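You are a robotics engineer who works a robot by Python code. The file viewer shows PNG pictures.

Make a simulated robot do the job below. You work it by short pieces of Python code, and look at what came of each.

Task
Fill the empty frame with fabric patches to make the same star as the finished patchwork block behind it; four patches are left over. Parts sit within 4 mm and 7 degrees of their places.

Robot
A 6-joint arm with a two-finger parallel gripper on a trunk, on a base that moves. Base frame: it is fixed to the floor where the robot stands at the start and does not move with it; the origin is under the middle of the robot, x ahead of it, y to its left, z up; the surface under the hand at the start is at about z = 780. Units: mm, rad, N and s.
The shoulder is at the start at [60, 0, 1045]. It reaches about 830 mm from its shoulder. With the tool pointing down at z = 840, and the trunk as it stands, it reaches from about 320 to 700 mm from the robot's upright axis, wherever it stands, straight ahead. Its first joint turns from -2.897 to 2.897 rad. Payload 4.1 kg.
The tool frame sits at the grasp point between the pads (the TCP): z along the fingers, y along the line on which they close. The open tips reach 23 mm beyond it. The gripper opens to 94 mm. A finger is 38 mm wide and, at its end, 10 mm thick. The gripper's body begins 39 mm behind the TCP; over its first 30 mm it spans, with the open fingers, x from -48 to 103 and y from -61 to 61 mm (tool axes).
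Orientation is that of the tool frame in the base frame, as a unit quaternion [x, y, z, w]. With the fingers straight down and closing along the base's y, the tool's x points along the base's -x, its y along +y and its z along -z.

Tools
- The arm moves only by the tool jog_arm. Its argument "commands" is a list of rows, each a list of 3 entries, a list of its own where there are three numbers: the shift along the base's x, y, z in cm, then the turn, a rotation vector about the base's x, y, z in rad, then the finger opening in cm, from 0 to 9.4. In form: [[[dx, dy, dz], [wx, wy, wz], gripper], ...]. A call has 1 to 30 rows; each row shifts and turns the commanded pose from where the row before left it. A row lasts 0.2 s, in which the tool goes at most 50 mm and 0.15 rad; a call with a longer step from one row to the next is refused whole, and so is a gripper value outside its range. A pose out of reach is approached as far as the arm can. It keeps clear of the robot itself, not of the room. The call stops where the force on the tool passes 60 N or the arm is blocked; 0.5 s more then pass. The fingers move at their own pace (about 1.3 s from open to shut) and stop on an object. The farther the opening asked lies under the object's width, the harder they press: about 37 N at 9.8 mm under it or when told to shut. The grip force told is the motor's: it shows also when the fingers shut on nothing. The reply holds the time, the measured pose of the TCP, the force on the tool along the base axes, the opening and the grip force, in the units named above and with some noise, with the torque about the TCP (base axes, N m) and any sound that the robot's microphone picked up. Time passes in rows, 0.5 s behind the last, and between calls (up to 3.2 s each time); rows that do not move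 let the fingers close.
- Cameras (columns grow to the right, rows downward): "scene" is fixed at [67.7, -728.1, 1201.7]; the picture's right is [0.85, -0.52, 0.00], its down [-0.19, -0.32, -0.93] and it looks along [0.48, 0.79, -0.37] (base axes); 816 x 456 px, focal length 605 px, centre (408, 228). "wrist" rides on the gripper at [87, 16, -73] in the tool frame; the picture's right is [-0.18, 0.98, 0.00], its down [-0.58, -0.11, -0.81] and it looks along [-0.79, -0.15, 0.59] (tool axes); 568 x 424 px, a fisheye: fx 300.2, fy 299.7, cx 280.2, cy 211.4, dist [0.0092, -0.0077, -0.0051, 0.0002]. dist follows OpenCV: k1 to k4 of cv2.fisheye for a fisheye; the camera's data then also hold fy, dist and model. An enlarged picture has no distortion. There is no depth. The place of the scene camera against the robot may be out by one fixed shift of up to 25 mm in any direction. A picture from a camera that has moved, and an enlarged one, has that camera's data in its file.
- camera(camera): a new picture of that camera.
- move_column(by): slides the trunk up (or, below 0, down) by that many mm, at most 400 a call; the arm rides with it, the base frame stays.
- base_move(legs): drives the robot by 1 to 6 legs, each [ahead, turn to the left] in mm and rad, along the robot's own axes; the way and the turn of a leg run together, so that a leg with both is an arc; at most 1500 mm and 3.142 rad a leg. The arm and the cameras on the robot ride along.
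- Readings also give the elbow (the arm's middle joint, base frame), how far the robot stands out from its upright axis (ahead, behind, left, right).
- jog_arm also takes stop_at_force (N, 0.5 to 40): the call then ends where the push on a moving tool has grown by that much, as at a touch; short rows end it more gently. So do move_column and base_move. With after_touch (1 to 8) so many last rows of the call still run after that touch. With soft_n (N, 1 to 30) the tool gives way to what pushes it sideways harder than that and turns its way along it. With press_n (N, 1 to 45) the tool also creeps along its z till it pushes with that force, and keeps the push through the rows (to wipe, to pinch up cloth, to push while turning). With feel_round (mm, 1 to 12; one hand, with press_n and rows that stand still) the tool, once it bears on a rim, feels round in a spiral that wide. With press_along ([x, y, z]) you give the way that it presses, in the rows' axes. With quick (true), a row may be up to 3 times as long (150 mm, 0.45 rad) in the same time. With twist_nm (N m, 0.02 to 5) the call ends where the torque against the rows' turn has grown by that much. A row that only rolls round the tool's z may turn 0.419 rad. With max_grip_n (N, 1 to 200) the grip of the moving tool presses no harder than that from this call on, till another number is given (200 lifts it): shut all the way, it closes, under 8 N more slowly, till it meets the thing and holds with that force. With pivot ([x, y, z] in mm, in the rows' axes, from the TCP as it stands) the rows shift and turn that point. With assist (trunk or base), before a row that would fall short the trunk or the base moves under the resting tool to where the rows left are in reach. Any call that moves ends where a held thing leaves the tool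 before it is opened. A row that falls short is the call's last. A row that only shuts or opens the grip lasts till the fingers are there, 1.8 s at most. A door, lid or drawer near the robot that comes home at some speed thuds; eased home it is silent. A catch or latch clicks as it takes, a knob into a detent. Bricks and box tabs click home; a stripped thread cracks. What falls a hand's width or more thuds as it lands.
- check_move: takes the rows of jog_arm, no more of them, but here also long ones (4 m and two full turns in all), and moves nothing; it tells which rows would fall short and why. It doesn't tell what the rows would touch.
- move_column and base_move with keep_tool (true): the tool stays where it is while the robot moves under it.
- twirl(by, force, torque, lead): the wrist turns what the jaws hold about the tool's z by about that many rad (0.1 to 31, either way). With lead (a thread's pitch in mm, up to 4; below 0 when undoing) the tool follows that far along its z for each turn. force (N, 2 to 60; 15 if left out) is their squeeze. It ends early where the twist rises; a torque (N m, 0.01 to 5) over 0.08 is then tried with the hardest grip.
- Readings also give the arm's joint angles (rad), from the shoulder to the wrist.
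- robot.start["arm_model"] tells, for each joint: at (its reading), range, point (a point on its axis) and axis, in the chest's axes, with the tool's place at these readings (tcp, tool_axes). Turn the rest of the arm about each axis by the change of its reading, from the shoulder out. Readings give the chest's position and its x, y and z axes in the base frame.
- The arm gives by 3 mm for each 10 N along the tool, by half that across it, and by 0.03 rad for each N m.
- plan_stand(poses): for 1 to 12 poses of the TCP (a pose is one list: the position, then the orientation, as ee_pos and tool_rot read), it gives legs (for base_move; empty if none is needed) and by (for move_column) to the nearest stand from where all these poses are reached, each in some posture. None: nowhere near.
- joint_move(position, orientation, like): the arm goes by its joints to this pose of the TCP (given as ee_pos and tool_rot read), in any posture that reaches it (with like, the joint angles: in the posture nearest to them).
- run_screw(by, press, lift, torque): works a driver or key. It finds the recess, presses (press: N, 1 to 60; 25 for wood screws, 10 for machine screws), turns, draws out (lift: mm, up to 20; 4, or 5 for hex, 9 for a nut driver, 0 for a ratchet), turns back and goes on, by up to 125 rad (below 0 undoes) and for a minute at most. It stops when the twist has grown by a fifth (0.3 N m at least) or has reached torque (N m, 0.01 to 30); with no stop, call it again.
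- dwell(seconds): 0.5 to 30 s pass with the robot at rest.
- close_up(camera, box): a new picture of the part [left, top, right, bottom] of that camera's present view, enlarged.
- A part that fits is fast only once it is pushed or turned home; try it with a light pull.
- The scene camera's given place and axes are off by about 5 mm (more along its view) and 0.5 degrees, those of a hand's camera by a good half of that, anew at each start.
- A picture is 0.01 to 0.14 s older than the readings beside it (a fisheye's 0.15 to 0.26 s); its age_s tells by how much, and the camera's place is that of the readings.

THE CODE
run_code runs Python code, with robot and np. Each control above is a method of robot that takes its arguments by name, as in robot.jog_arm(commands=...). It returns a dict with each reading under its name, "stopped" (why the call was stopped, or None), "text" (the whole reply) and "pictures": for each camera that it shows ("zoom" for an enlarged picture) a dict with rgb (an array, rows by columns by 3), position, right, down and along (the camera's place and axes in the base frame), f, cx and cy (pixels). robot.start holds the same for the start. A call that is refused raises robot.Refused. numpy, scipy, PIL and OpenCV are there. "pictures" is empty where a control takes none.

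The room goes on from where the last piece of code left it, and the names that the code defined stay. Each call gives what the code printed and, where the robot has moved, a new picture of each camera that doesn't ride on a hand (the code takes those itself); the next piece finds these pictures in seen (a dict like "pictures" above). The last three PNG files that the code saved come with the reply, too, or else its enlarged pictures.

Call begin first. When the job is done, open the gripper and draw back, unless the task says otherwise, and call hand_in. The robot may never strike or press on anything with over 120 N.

Request:
begin()

```text
The code runs in /workdir/runs/start0.
clock: 0.0
ee_pos: [361.9, 39.1, 1101.5]
tool_rot: [0.0, 1.0, 0.001, 0.001]
contact_force: [0.0, 0.3, -0.1]
wrist_torque: [-0.02, 0.0, -0.03]
width: 94.0
grasp_force: 0.0
joint angles: [-0.127, -0.195, 0.0, 2.11, 0.0, 1.227, 0.127]
elbow: [33.7, -5.0, 1360.1]
trunk travel left (down, up): [-475.0, 115.0]
robot x, y, heading: [-0.7, 3.7, 0.004]
stands out: [410.0, 255.0, 268.0, 268.0]
chest position: [0.9, 0.4, 1044.1]
chest axes: [[1.0, 0.0, 0.0], [0.0, 1.0, -0.0001], [0.0, 0.0001, 1.0]]
at 0 s; pictures: scene
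```

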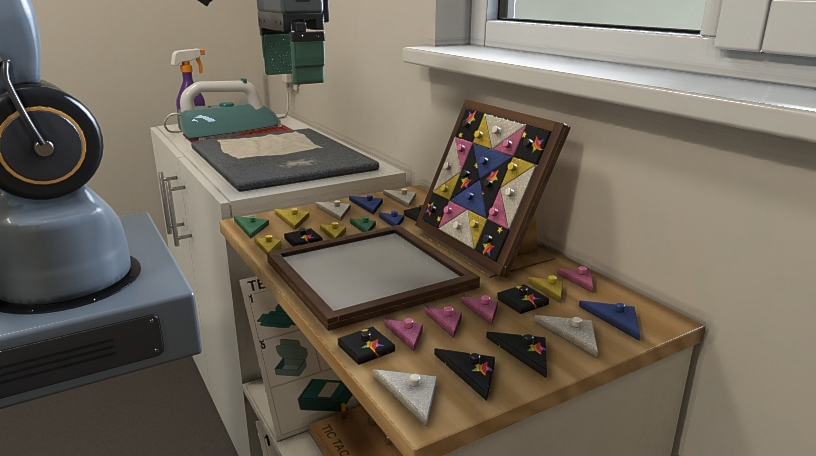

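```python
from PIL import Image
import cv2, json
def save(p,name):
    Image.fromarray(p['rgb']).save(name)
print({k:(v if k not in('pictures',) else list(v)) for k,v in robot.start.items()})
r=robot.camera(camera='wrist'); p=r['pictures']['wrist']; print({k:v for k,v in p.items() if k!='rgb'}); save(p,'w0.png')
r=robot.close_up(camera='scene',box=[400,85,590,285]); save(r['pictures']['zoom'],'z1.png');print({k:(v if k!='rgb' else v.shape) for k,v in r['pictures']['zoom'].items()})
r=robot.close_up(camera='scene',box=[210,170,470,300]); save(r['pictures']['zoom'],'z2.png')
```

```text
{'stopped': None, 'text': 'clock: 0.0\nee_pos: [361.9, 39.1, 1101.5]\ntool_rot: [0.0, 1.0, 0.001, 0.001]\ncontact_force: [0.0, 0.3, -0.1]\nwrist_torque: [-0.02, 0.0, -0.03]\nwidth: 94.0\ngrasp_force: 0.0\njoint angles: [-0.127, -0.195, 0.0, 2.11, 0.0, 1.227, 0.127]\nelbow: [33.7, -5.0, 1360.1]\ntrunk travel left (down, up): [-475.0, 115.0]\nrobot x, y, heading: [-0.7, 3.7, 0.004]\nstands out: [410.0, 255.0, 268.0, 268.0]\nchest position: [0.9, 0.4, 1044.1]\nchest axes: [[1.0, 0.0, 0.0], [0.0, 1.0, -0.0001], [0.0, 0.0001, 1.0]]', 'clock': 0.0, 'ee_pos': [361.9, 39.1, 1101.5], 'tool_rot': [0.0, 1.0, 0.001, 0.001], 'contact_force': [0.0, 0.3, -0.1], 'wrist_torque': [-0.02, 0.0, -0.03], 'width': 94.0, 'grasp_force': 0.0, 'joint angles': [-0.127, -0.195, 0.0, 2.11, 0.0, 1.227, 0.127], 'elbow': [33.7, -5.0, 1360.1], 'trunk travel left (down, up)': [-475.0, 115.0], 'robot x, y, heading': [-0.7, 3.7, 0.004], 'stands out': [410.0, 255.0, 268.0, 268.0], 'chest position': [0.9, 0.4, 1044.1], 'chest axes': [[1.0, 0.0, 0.0], [0.0, 1.0, -0.0001], [0.0, 0.0001, 1.0]], 'pictures': ['scene', 'wrist'], 'arm_model': {'at': [-0.12793, -0.19548, 0.0, 2.11045, 0.0, 1.22662, 0.12811], 'range': [[-2.86234, 2.86234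], [-1.46608, 2.05949], [0.0, 0.0], [0.03491, 2.56563], [-2.86234, 2.86234], [-2.00713, 2.00713], [-3.00197, 3.00197]], 'point': [[60.0, -0.1, -160.8], [60.0, -0.1, 0.1], [42.0, -2.4, 91.9], [35.2, -3.3, 313.3], [147.9, 11.2, 311.1], [361.8, 38.8, 233.8], [361.8, 38.8, 163.8]], 'axis': [[0.0, 0.0001, -1.0], [-0.1277, 0.9918, 0.0001], [0.0, 0.0, 0.0], [-0.1277, 0.9918, 0.0001], [0.9336, 0.1202, -0.3375], [-0.1277, 0.9918, 0.0], [0.0, 0.0001, -1.0]], 'slides': [False, False, False, False, False, False, False], 'tcp': [361.8, 38.8, 56.8], 'tool_axes': [[-1.0, 0.0, 0.0], [0.0, 1.0, 0.0001], [0.0, 0.0001, -1.0]]}}
{'position': array([ 275.9,   55.9, 1173.9]), 'right': array([ 0.1856,  0.9826, -0.001 ]), 'down': array([ 0.5815, -0.1091,  0.8061]), 'along': array([ 0.7921, -0.1502, -0.5916]), 'f': 300.2, 'cx': 280.2, 'cy': 211.4, 'fy': 299.7, 'dist': array([ 0.0092, -0.0077, -0.0051,  0.0002]), 'model': 'fisheye', 'age_s': 0.198}
{'position': array([  67.7, -728.1, 1201.7]), 'right': array([ 0.8537, -0.5207,  0.    ]), 'down': array([-0.1924, -0.3154, -0.9293]), 'along': array([ 0.4839,  0.7933, -0.3694]), 'f': 1378.4, 'cx': 209.6, 'cy': 326.0, 'age_s': 0.023, 'rgb': (456, 816, 3)}
at 0 s; pictures: w0.png, z1.png, z2.png
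```

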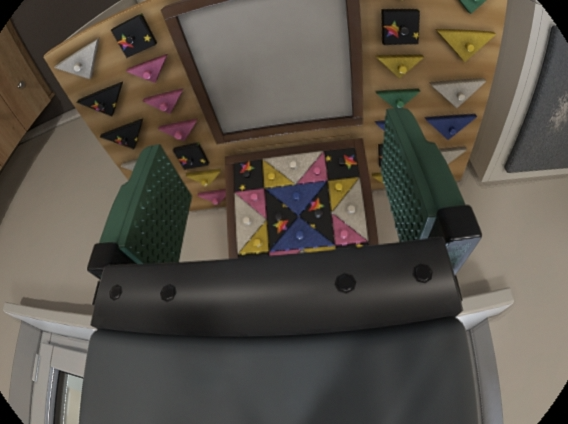

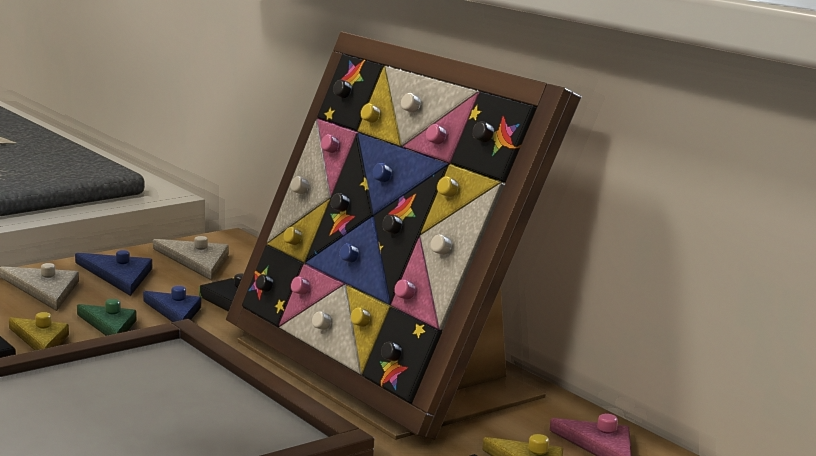

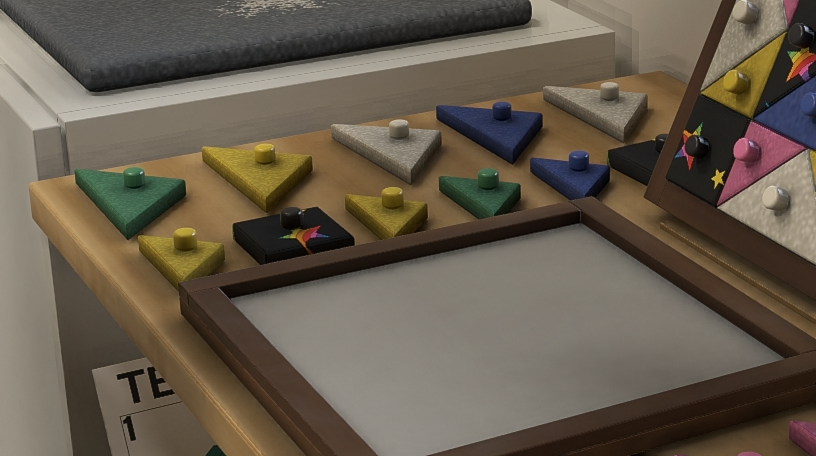

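```python
from scipy.spatial.transform import Rotation as Rot
import pickle,time
S={'last':robot.start}
def upd(r):
    if 'ee_pos' in r: S['last']=r
    return r
def pose():
    r=S['last']; return np.array(r['ee_pos'],float),Rot.from_quat(r['tool_rot'])
def proj(p,P):
    P=np.atleast_2d(np.array(P,float))-p['position']
    x=P@p['right'];y=P@p['down'];z=P@p['along']
    if p.get('model')=='fisheye':
        rr=np.hypot(x,y);th=np.arctan2(rr,z);k=p['dist']
        td=th*(1+k[0]*th**2+k[1]*th**4+k[2]*th**6+k[3]*th**8)
        s=td/np.maximum(rr,1e-9)
        return np.c_[p['cx']+p['f']*x*s,p['cy']+p['fy']*y*s]
    return np.c_[p['cx']+p['f']*x/z,p['cy']+p.get('fy',p['f'])*y/z]
def ray(p,uv):
    uv=np.atleast_2d(np.array(uv,float))
    a=(uv[:,0]-p['cx'])/p['f'];b=(uv[:,1]-p['cy'])/p.get('fy',p['f'])
    if p.get('model')=='fisheye':
        td=np.hypot(a,b);th=td.copy();k=p['dist']
        for i in range(10): th=td/(1+k[0]*th**2+k[1]*th**4+k[2]*th**6+k[3]*th**8)
        s=np.sin(th)/np.maximum(td,1e-9); d=np.c_[a*s,b*s,np.cos(th)]
    else: d=np.c_[a,b,np.ones_like(a)]
    D=d@np.array([p['right'],p['down'],p['along']]);return D/np.linalg.norm(D,axis=1)[:,None]
def onz(p,uv,z):
    d=ray(p,uv);t=(z-p['position'][2])/d[:,2];return p['position']+d*t[:,None]
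def ortho(p,z,x0,x1,y0,y1,s):
    # top view: up = +x, right = -y
    X=x1-(np.arange(int((x1-x0)*s))+.5)/s;Y=y1-(np.arange(int((y1-y0)*s))+.5)/s
    XX,YY=np.meshgrid(X,Y,indexing='ij');uv=proj(p,np.c_[XX.ravel(),YY.ravel(),np.full(XX.size,z)]).astype(np.float32)
    return cv2.remap(p['rgb'],uv[:,0].reshape(XX.shape),uv[:,1].reshape(XX.shape),cv2.INTER_CUBIC)
sc=robot.start['pictures']['scene']
print(onz(sc,[[267,252],[397,226],[480,277],[329,320]],795))
print(onz(sc,[[220,221],[704,326],[415,452]],780))
r=robot.close_up(camera='scene',box=[320,250,660,440]); save(r['pictures']['zoom'],'z1.png')
Image.fromarray(ortho(sc,790,250,750,-400,400,1.5)).save('o.png')
r=robot.close_up(camera='scene',box=[410,95,575,280]); Image.fromarray(r['pictures']['zoom']['rgb'][:,200:620]).resize((840,912),Image.LANCZOS).save('z2.png'); model_zoom=r['pictures']['zoom']
```

```text
[[345.14969268 175.02576473 795.        ]
 [588.395029   164.30842656 795.        ]
 [588.9488295  -82.69788106 795.        ]
 [340.85204796 -80.52480591 795.        ]]
[[ 327.17024734  399.35872115  780.        ]
 [ 773.73649068 -332.98049855  780.        ]
 [ 317.34131375 -331.97330705  780.        ]]
at 0 s; pictures: z1.png, o.png, z2.png
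```

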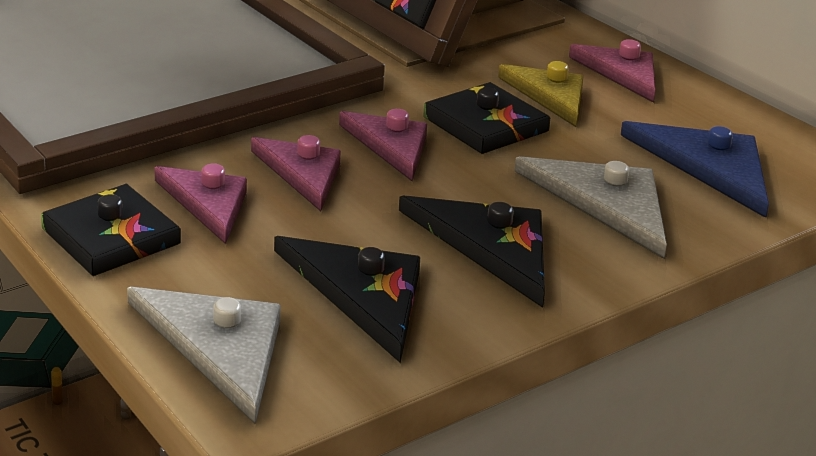

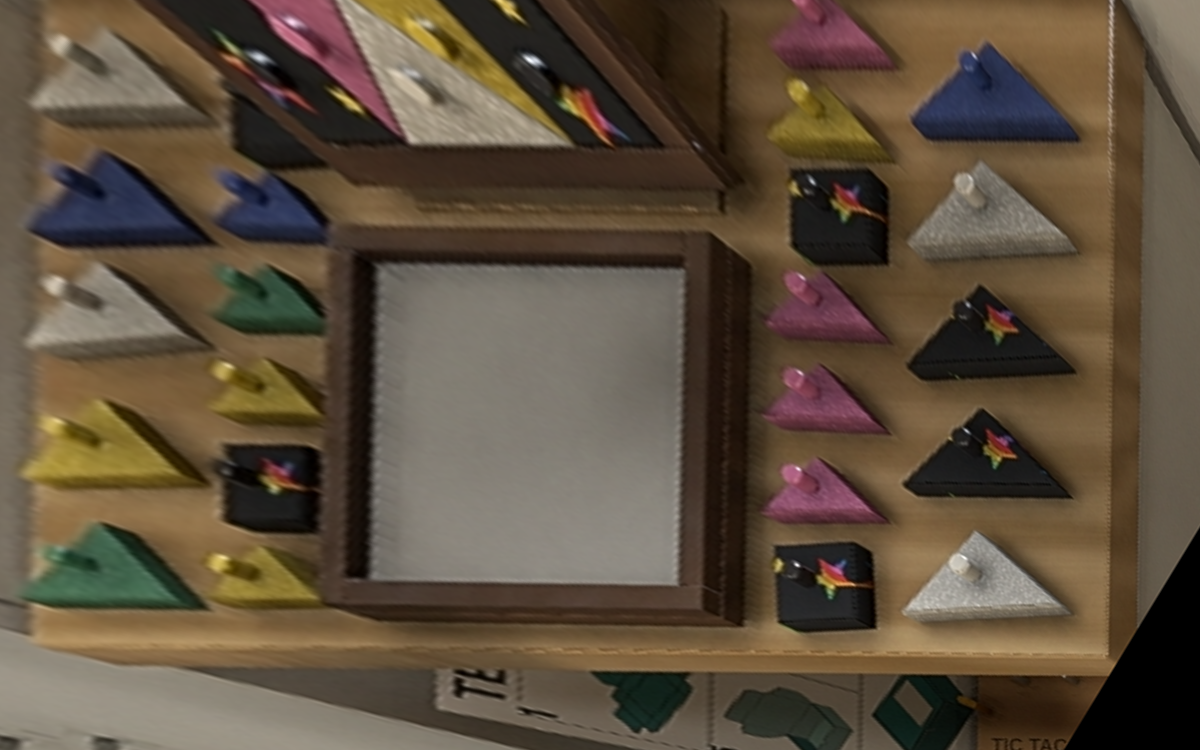

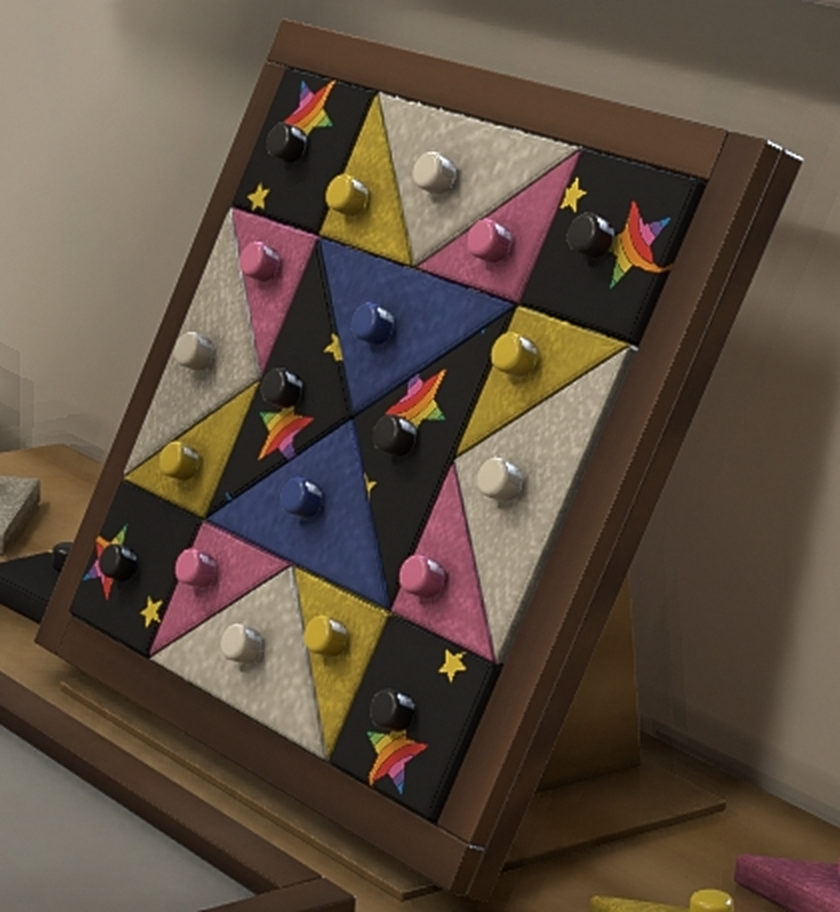

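```python
def tri(obs):
    A=np.zeros((3,3));b=np.zeros(3)
    for p,uv in obs:
        d=ray(p,uv)[0];M=np.eye(3)-np.outer(d,d);A+=M;b+=M@p['position']
    X=np.linalg.solve(A,b)
    return X,[np.round(np.linalg.norm(np.cross(ray(p,uv)[0],X-p['position'])),1) for p,uv in obs]
w0=p
print('sill',tri([(sc,[404,48]),(w0,[513,297])]),tri([(sc,[404,61]),(w0,[510,291])]))
print('frame FL',tri([(sc,[397,226]),(w0,[363,125])]))
print('frame FR',tri([(sc,[480,277]),(w0,[217,143])]))
print('model knobs',tri([(sc,[455,232]),(w0,[293,164])]),tri([(sc,[483,162]),(w0,[299,236])]))
Image.fromarray(w0['rgb']).resize((1420,1060),Image.LANCZOS).save('w0.png')
```

```text
sill (array([ 710.00462231,  345.8159567 , 1079.64446844]), [np.float64(10.8), np.float64(10.8)]) (array([ 712.64611787,  346.78305693, 1060.84748326]), [np.float64(4.0), np.float64(4.0)])
frame FL (array([567.23177408, 129.17021983, 810.6423266 ]), [np.float64(0.7), np.float64(0.7)])
frame FR (array([ 568.62435279, -104.37445671,  806.92269797]), [np.float64(3.2), np.float64(3.2)])
model knobs (array([610.60401517,  13.133345  , 831.56849236]), [np.float64(1.1), np.float64(1.1)]) (array([658.80586378,  11.98336478, 940.15785003]), [np.float64(2.1), np.float64(2.1)])
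at 0 s; pictures: w0.png
```

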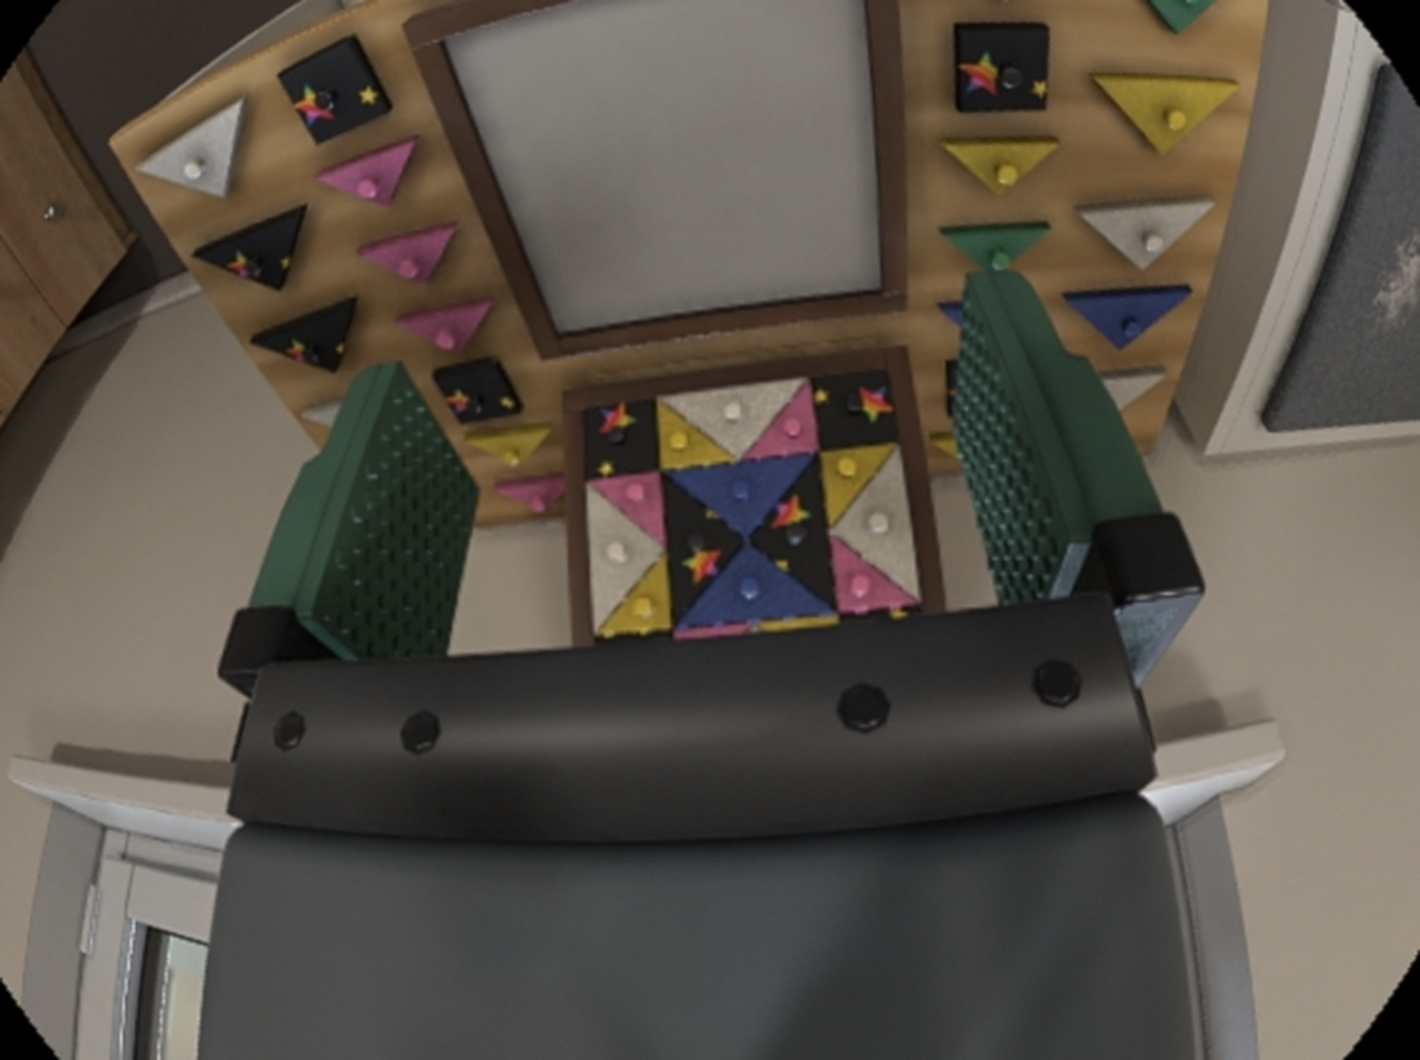

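```python
R0=Rot.from_quat([0,1,0,0])
def ori(yaw=0,tilt=0): # yaw deg about z after pitch (rad) about y
    return Rot.from_euler('z',yaw,degrees=True)*Rot.from_rotvec([0,tilt,0])*R0
S['g']=9.4
def rows_to(P,R,g=None,step=30,rstep=0.12,start=None):
    p0,r0=start if start else pose()
    if g is None:g=S['g']
    d=np.array(P,float)-p0; w=(R*r0.inv()).as_rotvec()
    n=int(max(1,np.ceil(np.linalg.norm(d)/step),np.ceil(np.linalg.norm(w)/rstep)))
    return [[list(map(float,d/n/10)),list(map(float,w/n)),float(g)] for i in range(n)]
def jog(rows,**kw):
    r=upd(robot.jog_arm(commands=rows,**kw)); S['g']=rows[-1][2]
    if r['stopped']: print('STOPPED',r['stopped'])
    return r
def go(P,R=None,g=None,step=30,rstep=0.12,**kw):
    if R is None:R=pose()[1]
    rows=rows_to(P,R,g,step,rstep)
    for i in range(0,len(rows),30):
        r=jog(rows[i:i+30],**kw)
        if r['stopped']:break
    return r
def st():
    r=S['last'];p,R=pose();e=(R*R0.inv()).as_euler('zyx',degrees=True)
    print('t',r['clock'],'p',p,'eul',np.round(e,2),'w',r['width'],r['grasp_force'],'F',r['contact_force'],'j',r['joint angles'],'chest',r['chest position'])
LOG=[]
def snap(box=None,cam='wrist'):
    if box is None:
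        r=robot.camera(camera=cam);q=r['pictures'][cam]
    else:
        r=robot.close_up(camera=cam,box=[int(round(b)) for b in box]);q=r['pictures']['zoom']
    upd(r);q['tcp']=pose();LOG.append(q);return q
r=go([420,20,1000],ori(0,0.55));st()
print(r['text'])
robot.dwell(seconds=0.5)
a=snap();st();Image.fromarray(a['rgb']).resize((1136,848),Image.LANCZOS).save('w0.png')
z=snap([140,0,420,210]);print({k:(v if k!='rgb' else v.shape) for k,v in z.items()});save(z,'z1.png')
```

```text
t 1.6 p [ 418.5   21.4 1001.4] eul [ 0.04 31.47 -0.13] w 94.0 0.1 F [-0.7, -0.3, -0.4] j [-0.045, 0.407, 0.0, 1.782, 0.024, 1.504, 0.037] chest [0.4, 0.4, 1044.2]
clock: 1.6
ee_pos: [418.5, 21.4, 1001.4]
tool_rot: [0.0, 0.962, -0.001, -0.271]
contact_force: [-0.7, -0.3, -0.4]
wrist_torque: [-0.02, -0.03, 0.02]
width: 94.0
grasp_force: 0.1
joint angles: [-0.045, 0.407, 0.0, 1.782, 0.024, 1.504, 0.037]
elbow: [218.1, 8.0, 1319.6]
joints allow a turn about the tool's z of: [2.967, -2.967]
trunk travel left (down, up): [-475.0, 115.0]
robot x, y, heading: [-0.7, 3.7, 0.004]
stands out: [564.0, 255.0, 268.0, 268.0]
chest position: [0.4, 0.4, 1044.2]
chest axes: [[1.0, 0.0, 0.0005], [0.0, 1.0, -0.0001], [-0.0005, 0.0001, 1.0]]
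t 1.6 p [ 418.5   21.4 1001.4] eul [ 0.04 31.47 -0.13] w 94.0 0.1 F [-0.7, -0.3, -0.4] j [-0.045, 0.407, 0.0, 1.782, 0.024, 1.504, 0.037] chest [0.4, 0.4, 1044.2]
{'position': array([ 385.8,   37.4, 1109.7]), 'right': array([ 0.1565,  0.9829, -0.0972]), 'down': array([ 0.9183, -0.1085,  0.3808]), 'along': array([ 0.3637, -0.1488, -0.9195]), 'f': 457.2, 'cx': 284.3, 'cy': 499.7, 'age_s': 0.195, 'rgb': (568, 568, 3), 'tcp': (array([ 418.5,   21.4, 1001.4]), Rotation.from_matrix(array([[-8.52954191e-01, -5.42604461e-04, -5.21985492e-01],
                            [ 5.42604461e-04,  9.99997998e-01, -1.92614573e-03],
                            [ 5.21985492e-01, -1.92614573e-03, -8.52952189e-01]])))}
at 2 s; pictures: scene, w0.png, z1.png
```

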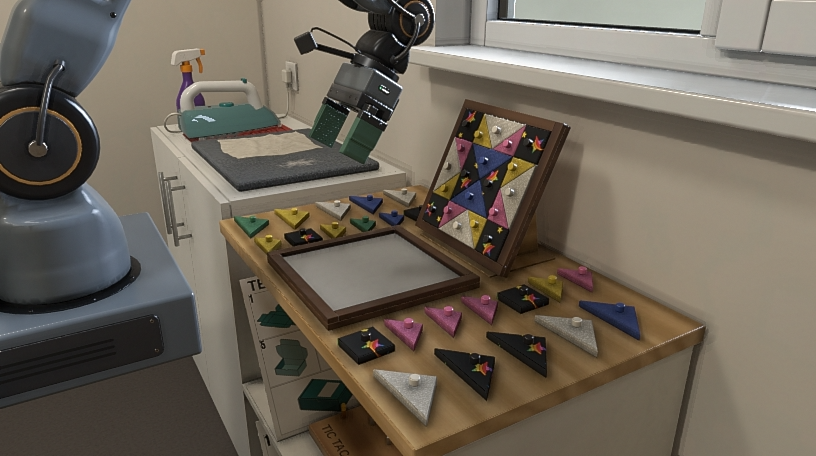

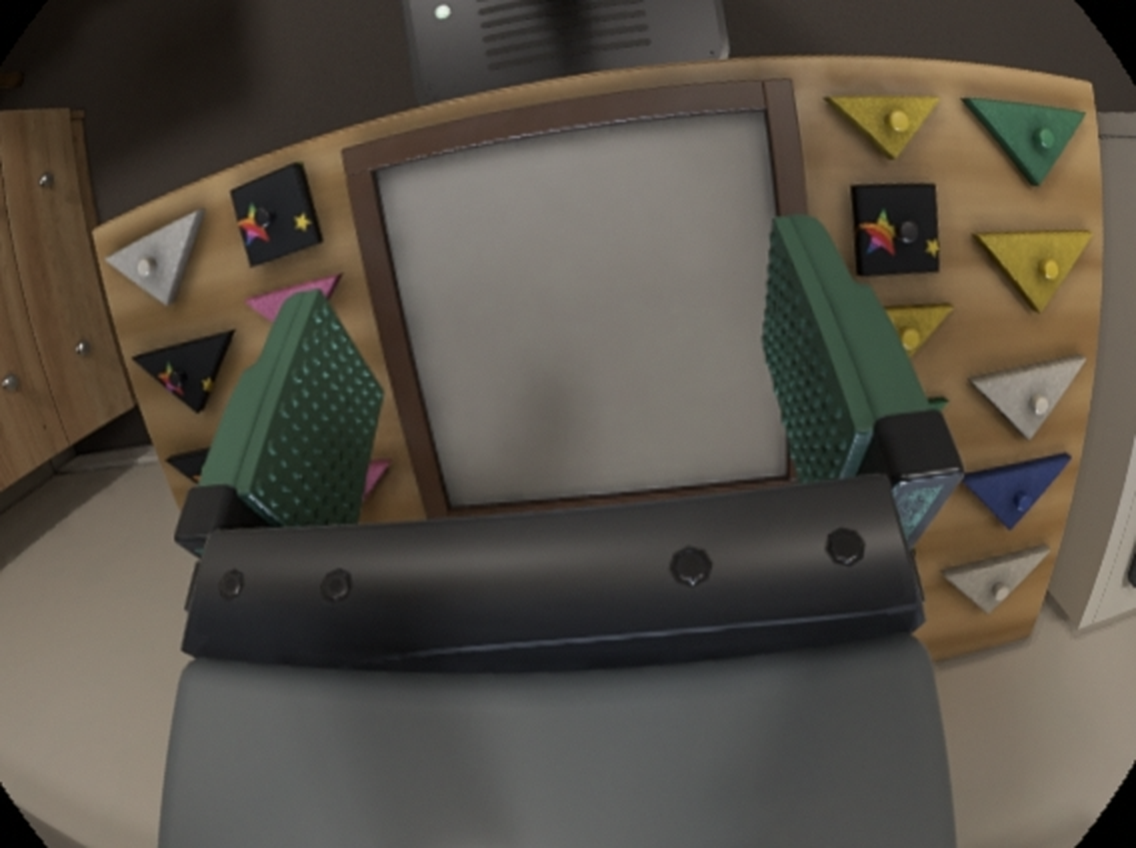

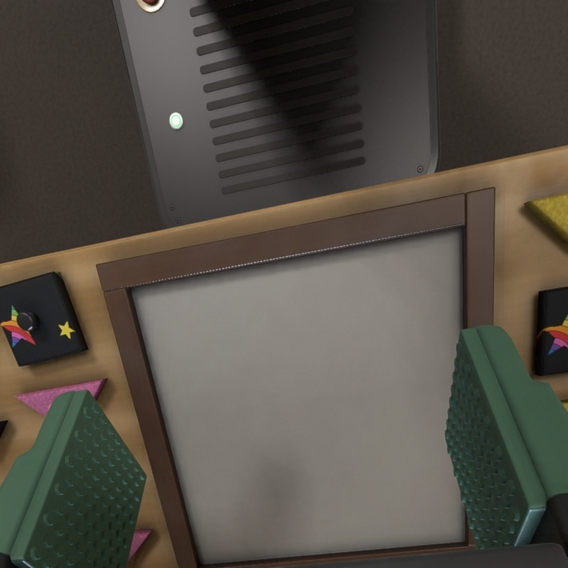

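```python
def show(ims,name,cols=None):
    ims=[i['rgb'] if isinstance(i,dict) else i for i in ims]
    cols=cols or len(ims);h=max(i.shape[0] for i in ims);w=max(i.shape[1] for i in ims)
    rws=-(-len(ims)//cols);M=np.zeros((h*rws,w*cols,3),np.uint8)
    for k,i in enumerate(ims):M[k//cols*h:k//cols*h+i.shape[0],k%cols*w:k%cols*w+i.shape[1]]=i
    Image.fromarray(M).save(name)
V={}
def view(name,P,R):
    go(P,R);upd(robot.dwell(seconds=0.5))
    a=snap();z=snap([130,0,430,250]);V[name]=(a,z);st();return a,z
view('L1',[420,240,980],ori(0,0.5))
view('L2',[520,240,980],ori(0,0.3))
view('R2',[520,-200,980],ori(0,0.3))
view('R1',[420,-200,980],ori(0,0.5))
show([V[k][1] for k in ['R1','L1','R2','L2']],'a.png',2)
show([V[k][0] for k in ['R1','L1','R2','L2']],'b.png',2)
```

```text
t 4.6 p [421.6 238.4 979.2] eul [ 0.22 29.07  0.06] w 94.0 0.0 F [0.8, -1.3, 0.7] j [-0.489, 0.59, 0.0, 1.552, 0.232, 1.461, 0.403] chest [0.9, 0.4, 1044.1]
t 6.2 p [518.6 241.  977.3] eul [-0.2  16.91 -0.2 ] w 94.0 0.0 F [0.6, -0.4, -0.1] j [-0.442, 0.756, 0.0, 1.218, 0.122, 1.436, 0.412] chest [0.9, 0.4, 1044.1]
t 10.2 p [ 521.5 -202.3  981.7] eul [-0.14 17.25  0.14] w 94.0 0.1 F [-0.3, -0.2, -0.1] j [0.375, 0.709, 0.0, 1.29, -0.106, 1.428, -0.342] chest [0.9, 0.3, 1044.1]
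t 11.9 p [ 419.5 -198.3  980.8] eul [-0.06 28.71  0.25] w 94.0 0.1 F [0.1, 0.2, -0.4] j [0.422, 0.527, 0.0, 1.644, -0.195, 1.438, -0.351] chest [0.9, 0.3, 1044.1]
at 12 s; pictures: scene, a.png, b.png
```

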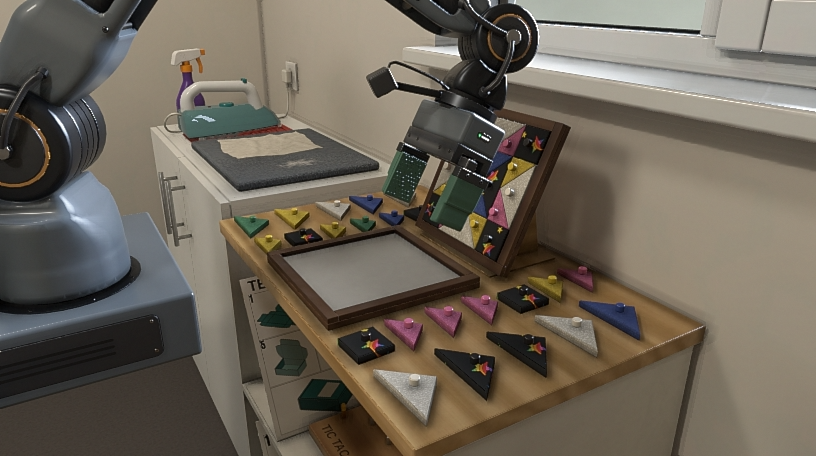

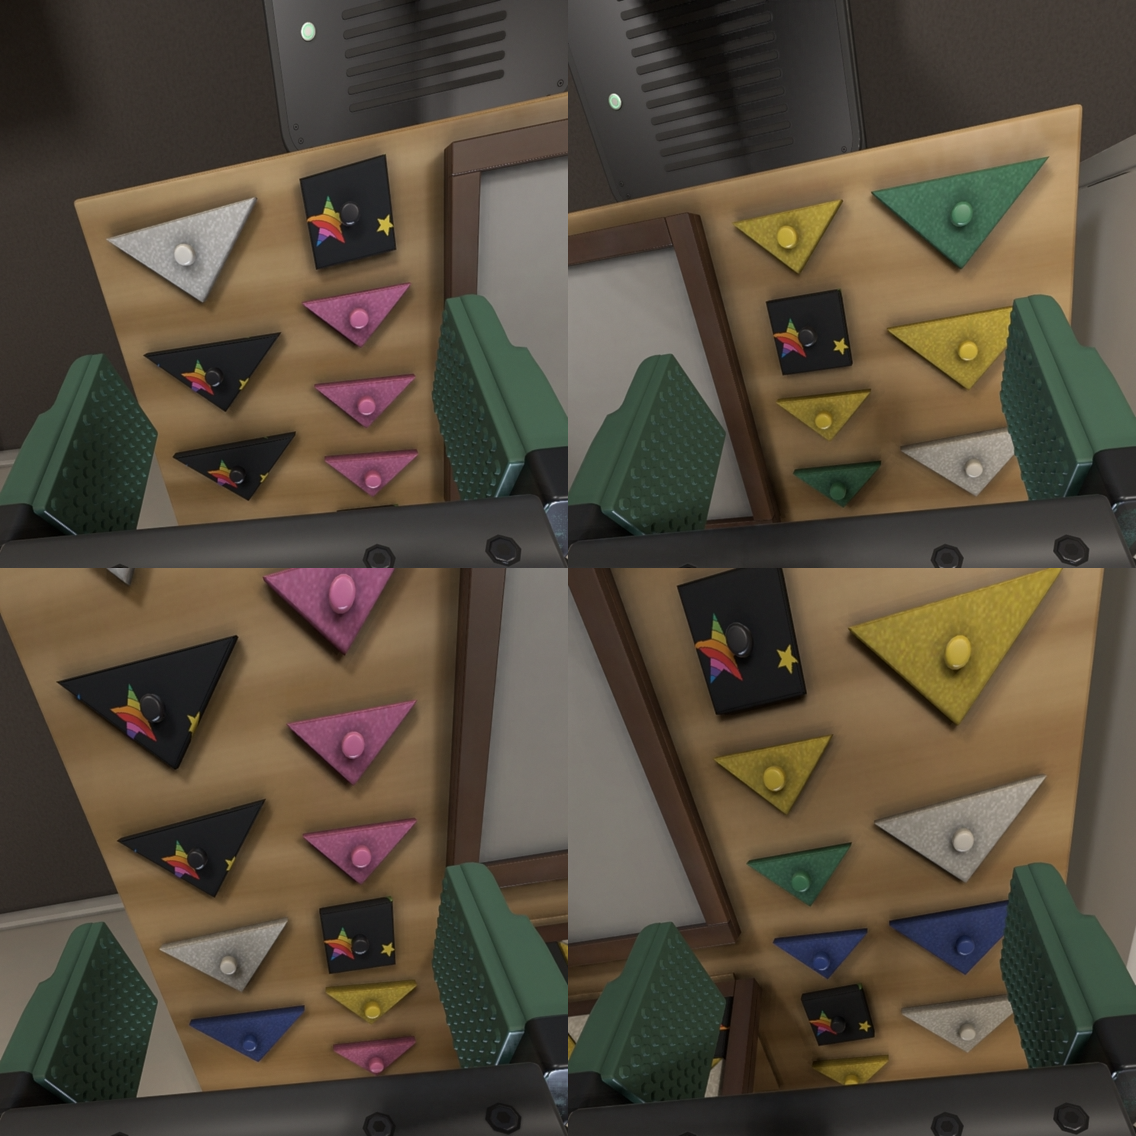

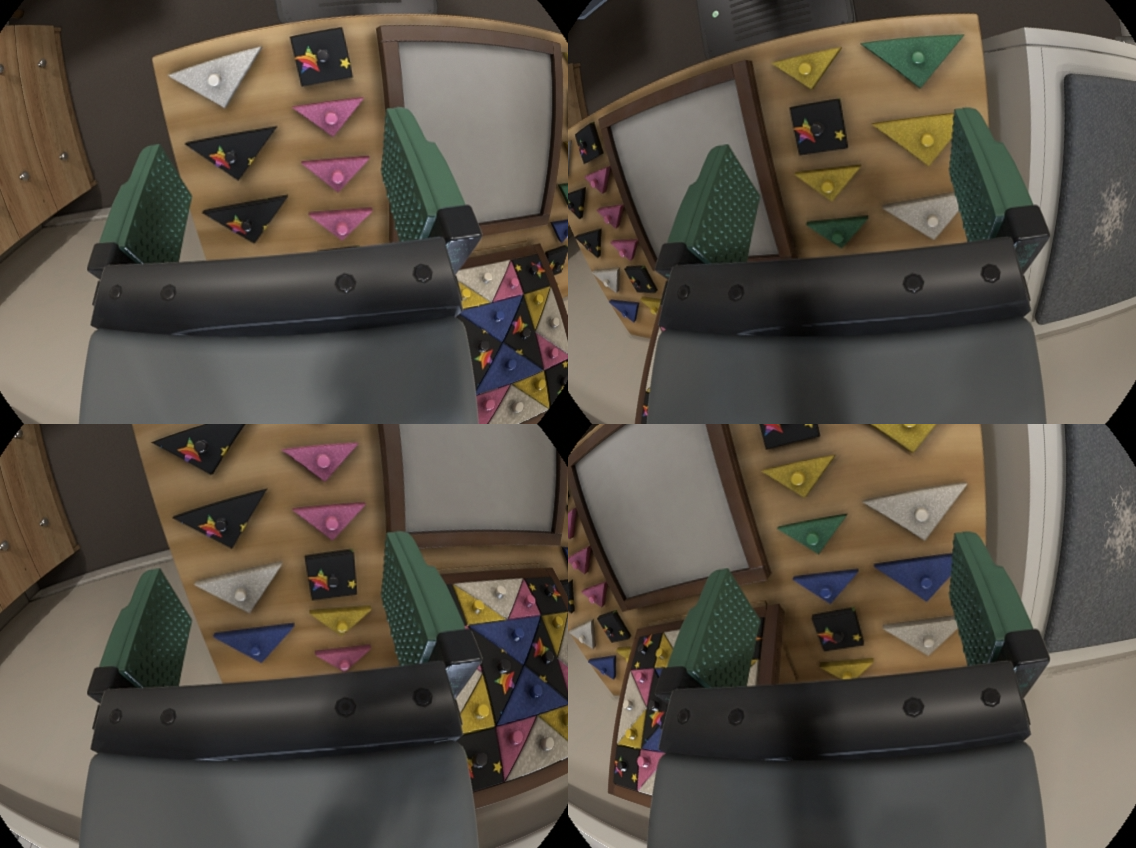

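```python
R1=V['R1'][1];R2=V['R2'][1];L1=V['L1'][1];L2=V['L2'][1]
for a,b in zip([(315,386),(415,375),(367,428),(367,407),(324,457),(417,450),(373,496),(373,481)],[(289,727),(415,701),(353,785),(353,745),(303,837),(416,818),(361,884),(361,858)]):
    print(tri([(R1,a),(R2,(b[0],b[1]-568))]))
for a,b in zip([(777,402),(871,390),(829,440),(823,422),(968,352),(888,330),(968,390)],[(714,761),(832,735),(786,814),(773,779),(958,653),(850,629),(956,725)]):
    print(tri([(L1,(a[0]-568,a[1])),(L2,(b[0]-568,b[1]-568))]))
show([ortho(R1,792,300,620,-340,-60,2),ortho(R2,792,440,760,-340,-60,2),ortho(L1,792,300,620,100,380,2),ortho(L2,792,440,760,100,380,2)],'a.png',2)
for q in LOG:
    P,R=q['tcp'];C=np.array([q['right'],q['down'],q['along']]).T
    print(np.round(R.inv().apply(q['position']-P),2),np.round((R.inv()*Rot.from_matrix(C)).as_rotvec(),4))
```

```text
(array([ 466.51782918, -199.71377218,  777.10851242]), [np.float64(0.7), np.float64(0.7)])
(array([ 467.32711752, -127.75622161,  780.50256969]), [np.float64(0.2), np.float64(0.2)])
(array([ 501.41356102, -165.36904833,  787.07216701]), [np.float64(0.1), np.float64(0.1)])
(array([ 480.37460737, -164.74103808,  799.50298555]), [np.float64(0.0), np.float64(0.0)])
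(array([ 528.67700314, -200.79299827,  772.31326224]), [np.float64(0.4), np.float64(0.4)])
(array([ 527.79780807, -127.50396409,  780.0826575 ]), [np.float64(0.4), np.float64(0.4)])
(array([ 562.71280279, -164.9776429 ,  785.0487619 ]), [np.float64(0.0), np.float64(0.0)])
(array([ 541.78406557, -164.69516039,  797.34748294]), [np.float64(0.1), np.float64(0.1)])
(array([465.53838767, 154.29981803, 782.40679439]), [np.float64(0.3), np.float64(0.3)])
(array([465.51966102, 227.00752678, 782.79934255]), [np.float64(0.2), np.float64(0.2)])
(array([500.94160315, 189.14594718, 783.32997163]), [np.float64(0.2), np.float64(0.2)])
(array([479.28445346, 191.13110342, 801.45790121]), [np.float64(0.1), np.float64(0.1)])
(array([443.71743343, 295.69619604, 799.75914341]), [np.float64(0.2), np.float64(0.2)])
(array([424.0892894 , 245.11835248, 786.86794713]), [np.float64(0.2), np.float64(0.2)])
(array([472.99797199, 295.73267022, 788.46982718]), [np.float64(0.2), np.float64(0.2)])
[ 84.43  15.81 -75.34] [-0.6755 -0.8122  1.6124]
[ 84.43  15.81 -75.34] [-0.6755 -0.8122  1.6124]
[ 86.17  15.44 -71.95] [-0.6752 -0.8154  1.6107]
[ 86.17  15.44 -71.95] [-0.6752 -0.8154  1.6107]
[ 87.19  15.96 -73.81] [-0.678  -0.8179  1.6107]
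[ 87.19  15.96 -73.81] [-0.678  -0.8179  1.6107]
[ 86.18  17.02 -73.42] [-0.6786 -0.8139  1.6132]
[ 86.18  17.02 -73.42] [-0.6786 -0.8139  1.6132]
[ 86.47  15.07 -73.32] [-0.679  -0.815   1.6089]
[ 86.47  15.07 -73.32] [-0.679  -0.815   1.6089]
at 12 s; pictures: a.png
```

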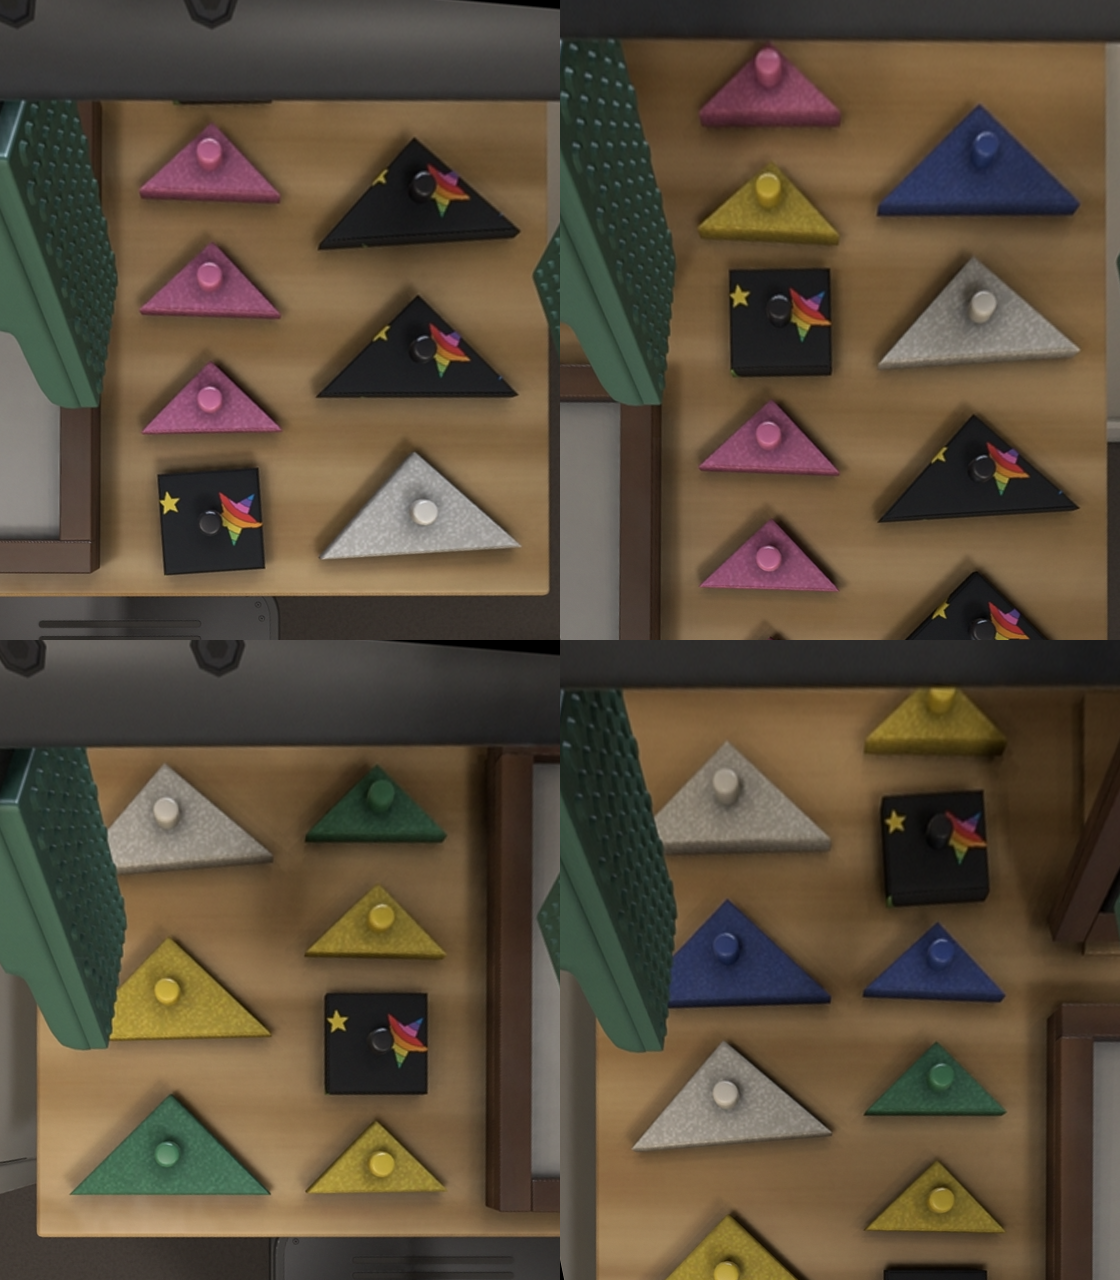

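```python
for i in range(8):
    r=upd(robot.dwell(seconds=0.5));c=robot.camera(camera='wrist');q=c['pictures']['wrist']
    print(r['clock'],r['ee_pos'],r['tool_rot'],r['joint angles'],r['chest position'],q['position'],q['along'],q['right'])
print(c['text'],c.keys())
```

```text
12.4 [419.6, -198.3, 980.8] [0.0, 0.969, 0.002, -0.248] [0.422, 0.527, 0.0, 1.642, -0.195, 1.438, -0.351] [0.9, 0.3, 1044.1] [ 379.  -183.7 1086.6] [ 0.4115 -0.1429 -0.9002] [ 0.1603  0.9836 -0.0829]
12.9 [419.6, -198.3, 980.8] [0.0, 0.969, 0.002, -0.248] [0.422, 0.527, 0.0, 1.642, -0.195, 1.438, -0.351] [0.9, 0.3, 1044.1] [ 379.  -183.7 1086.7] [ 0.4115 -0.143  -0.9002] [ 0.1603  0.9836 -0.0829]
13.4 [419.6, -198.3, 980.8] [0.0, 0.969, 0.002, -0.248] [0.422, 0.527, 0.0, 1.642, -0.195, 1.438, -0.351] [0.9, 0.3, 1044.1] [ 379.  -183.7 1086.7] [ 0.4115 -0.143  -0.9002] [ 0.1603  0.9836 -0.0829]
13.9 [419.6, -198.3, 980.8] [0.0, 0.969, 0.002, -0.248] [0.422, 0.527, 0.0, 1.644, -0.195, 1.438, -0.351] [0.9, 0.3, 1044.1] [ 379.  -183.7 1086.6] [ 0.4115 -0.1429 -0.9002] [ 0.1603  0.9836 -0.0829]
14.4 [419.6, -198.3, 980.8] [0.0, 0.969, 0.002, -0.248] [0.422, 0.527, 0.0, 1.642, -0.195, 1.438, -0.351] [0.9, 0.3, 1044.1] [ 379.  -183.7 1086.6] [ 0.4115 -0.1429 -0.9002] [ 0.1603  0.9836 -0.0829]
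14.9 [419.6, -198.3, 980.8] [0.0, 0.969, 0.002, -0.248] [0.422, 0.527, 0.0, 1.642, -0.195, 1.438, -0.351] [0.9, 0.3, 1044.1] [ 379.  -183.7 1086.7] [ 0.4115 -0.1429 -0.9002] [ 0.1603  0.9836 -0.0829]
15.4 [419.6, -198.3, 980.8] [0.0, 0.969, 0.002, -0.248] [0.422, 0.527, 0.0, 1.642, -0.195, 1.438, -0.351] [0.9, 0.3, 1044.1] [ 379.  -183.7 1086.7] [ 0.4115 -0.143  -0.9002] [ 0.1603  0.9836 -0.0829]
15.9 [419.6, -198.3, 980.8] [0.0, 0.969, 0.002, -0.248] [0.422, 0.527, 0.0, 1.644, -0.195, 1.438, -0.351] [0.9, 0.3, 1044.1] [ 379.  -183.7 1086.6] [ 0.4115 -0.1429 -0.9002] [ 0.1603  0.9836 -0.0829]
taken dict_keys(['stopped', 'text', 'taken', 'pictures'])
at 16 s; pictures: scene
```

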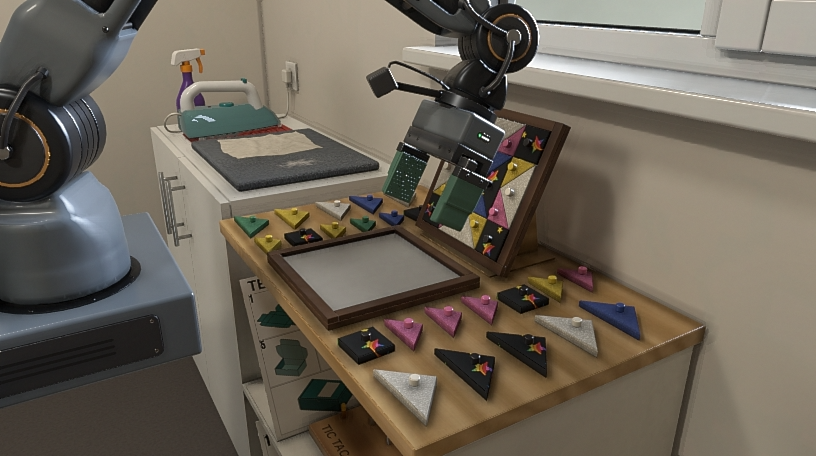

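```python
CAL=[]
def calview(P,R):
    go(P,R,rstep=0.14);upd(robot.dwell(seconds=0.6))
    z=snap([170,0,390,220]);z2=snap();CAL.append((z,z2));st()
for yaw in [0,45,90,0,-45,-90]:
    d=Rot.from_euler('z',yaw,degrees=True).apply([45,0,0])
    calview(np.array([430,-215,895])+d,ori(yaw,0))
for yaw,t in [(-90,0.45),(0,0.5),(90,0.45)]:
    d=Rot.from_euler('z',yaw,degrees=True).apply([-5,0,0])
    calview(np.array([430,-215,900])+d,ori(yaw,t))
show([c[0] for c in CAL],'a.png',3)
```

```text
t 17.8 p [ 473.4 -217.   894.9] eul [-0.11  0.   -0.46] w 94.0 0.0 F [-0.6, 0.4, -0.5] j [0.478, 0.586, 0.0, 1.77, -0.007, 0.782, -0.471] chest [0.9, 0.3, 1044.1]
t 19.9 p [ 464.  -181.6  893.8] eul [45.03 -0.06  0.15] w 94.0 0.1 F [-0.4, 0.6, 0.1] j [0.424, 0.531, 0.0, 1.871, 0.003, 0.74, -1.211] chest [0.9, 0.3, 1044.1]
t 22.0 p [ 430.  -170.6  896.1] eul [90.32 -0.   -0.32] w 94.0 0.0 F [-0.3, -0.5, 0.4] j [0.429, 0.442, 0.0, 2.018, -0.007, 0.681, -2.0] chest [0.9, 0.3, 1044.1]
t 25.4 p [ 474.6 -216.1  894.7] eul [-0.34 -0.12  0.46] w 94.0 0.0 F [-0.5, 0.2, -1.4] j [0.482, 0.59, 0.0, 1.766, 0.009, 0.787, -0.483] chest [0.9, 0.3, 1044.1]
t 27.6 p [ 462.3 -244.5  895.4] eul [-44.92   0.43  -0.44] w 94.0 0.1 F [0.1, 0.0, 0.6] j [0.545, 0.599, 0.0, 1.749, -0.01, 0.796, 0.248] chest [0.9, 0.3, 1044.1]
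t 29.8 p [ 431.1 -261.8  894.6] eul [-90.    -0.24  -0.24] w 94.0 0.0 F [-0.1, -0.9, 0.1] j [0.613, 0.555, 0.0, 1.833, -0.002, 0.749, 0.96] chest [0.9, 0.3, 1044.1]
t 31.5 p [ 428.5 -208.2  900.6] eul [-89.89  -0.47  25.99] w 94.0 0.1 F [0.5, 0.8, -0.9] j [0.661, 0.609, 0.0, 1.778, 0.408, 1.077, 0.654] chest [0.9, 0.3, 1044.1]
t 35.0 p [ 424.6 -215.6  897.4] eul [ 0.22 28.6  -0.41] w 94.0 0.0 F [0.1, 0.5, 0.2] j [0.447, 0.702, 0.0, 1.628, -0.225, 1.271, -0.33] chest [0.9, 0.3, 1044.1]
t 38.4 p [ 429.7 -221.7  900.3] eul [ 9.008e+01 -2.000e-02 -2.617e+01] w 94.0 0.1 F [-0.2, -0.5, -0.3] j [0.37, 0.449, 0.0, 2.063, -0.794, 0.611, -1.285] chest [0.9, 0.3, 1044.1]
at 38 s; pictures: scene, a.png
```

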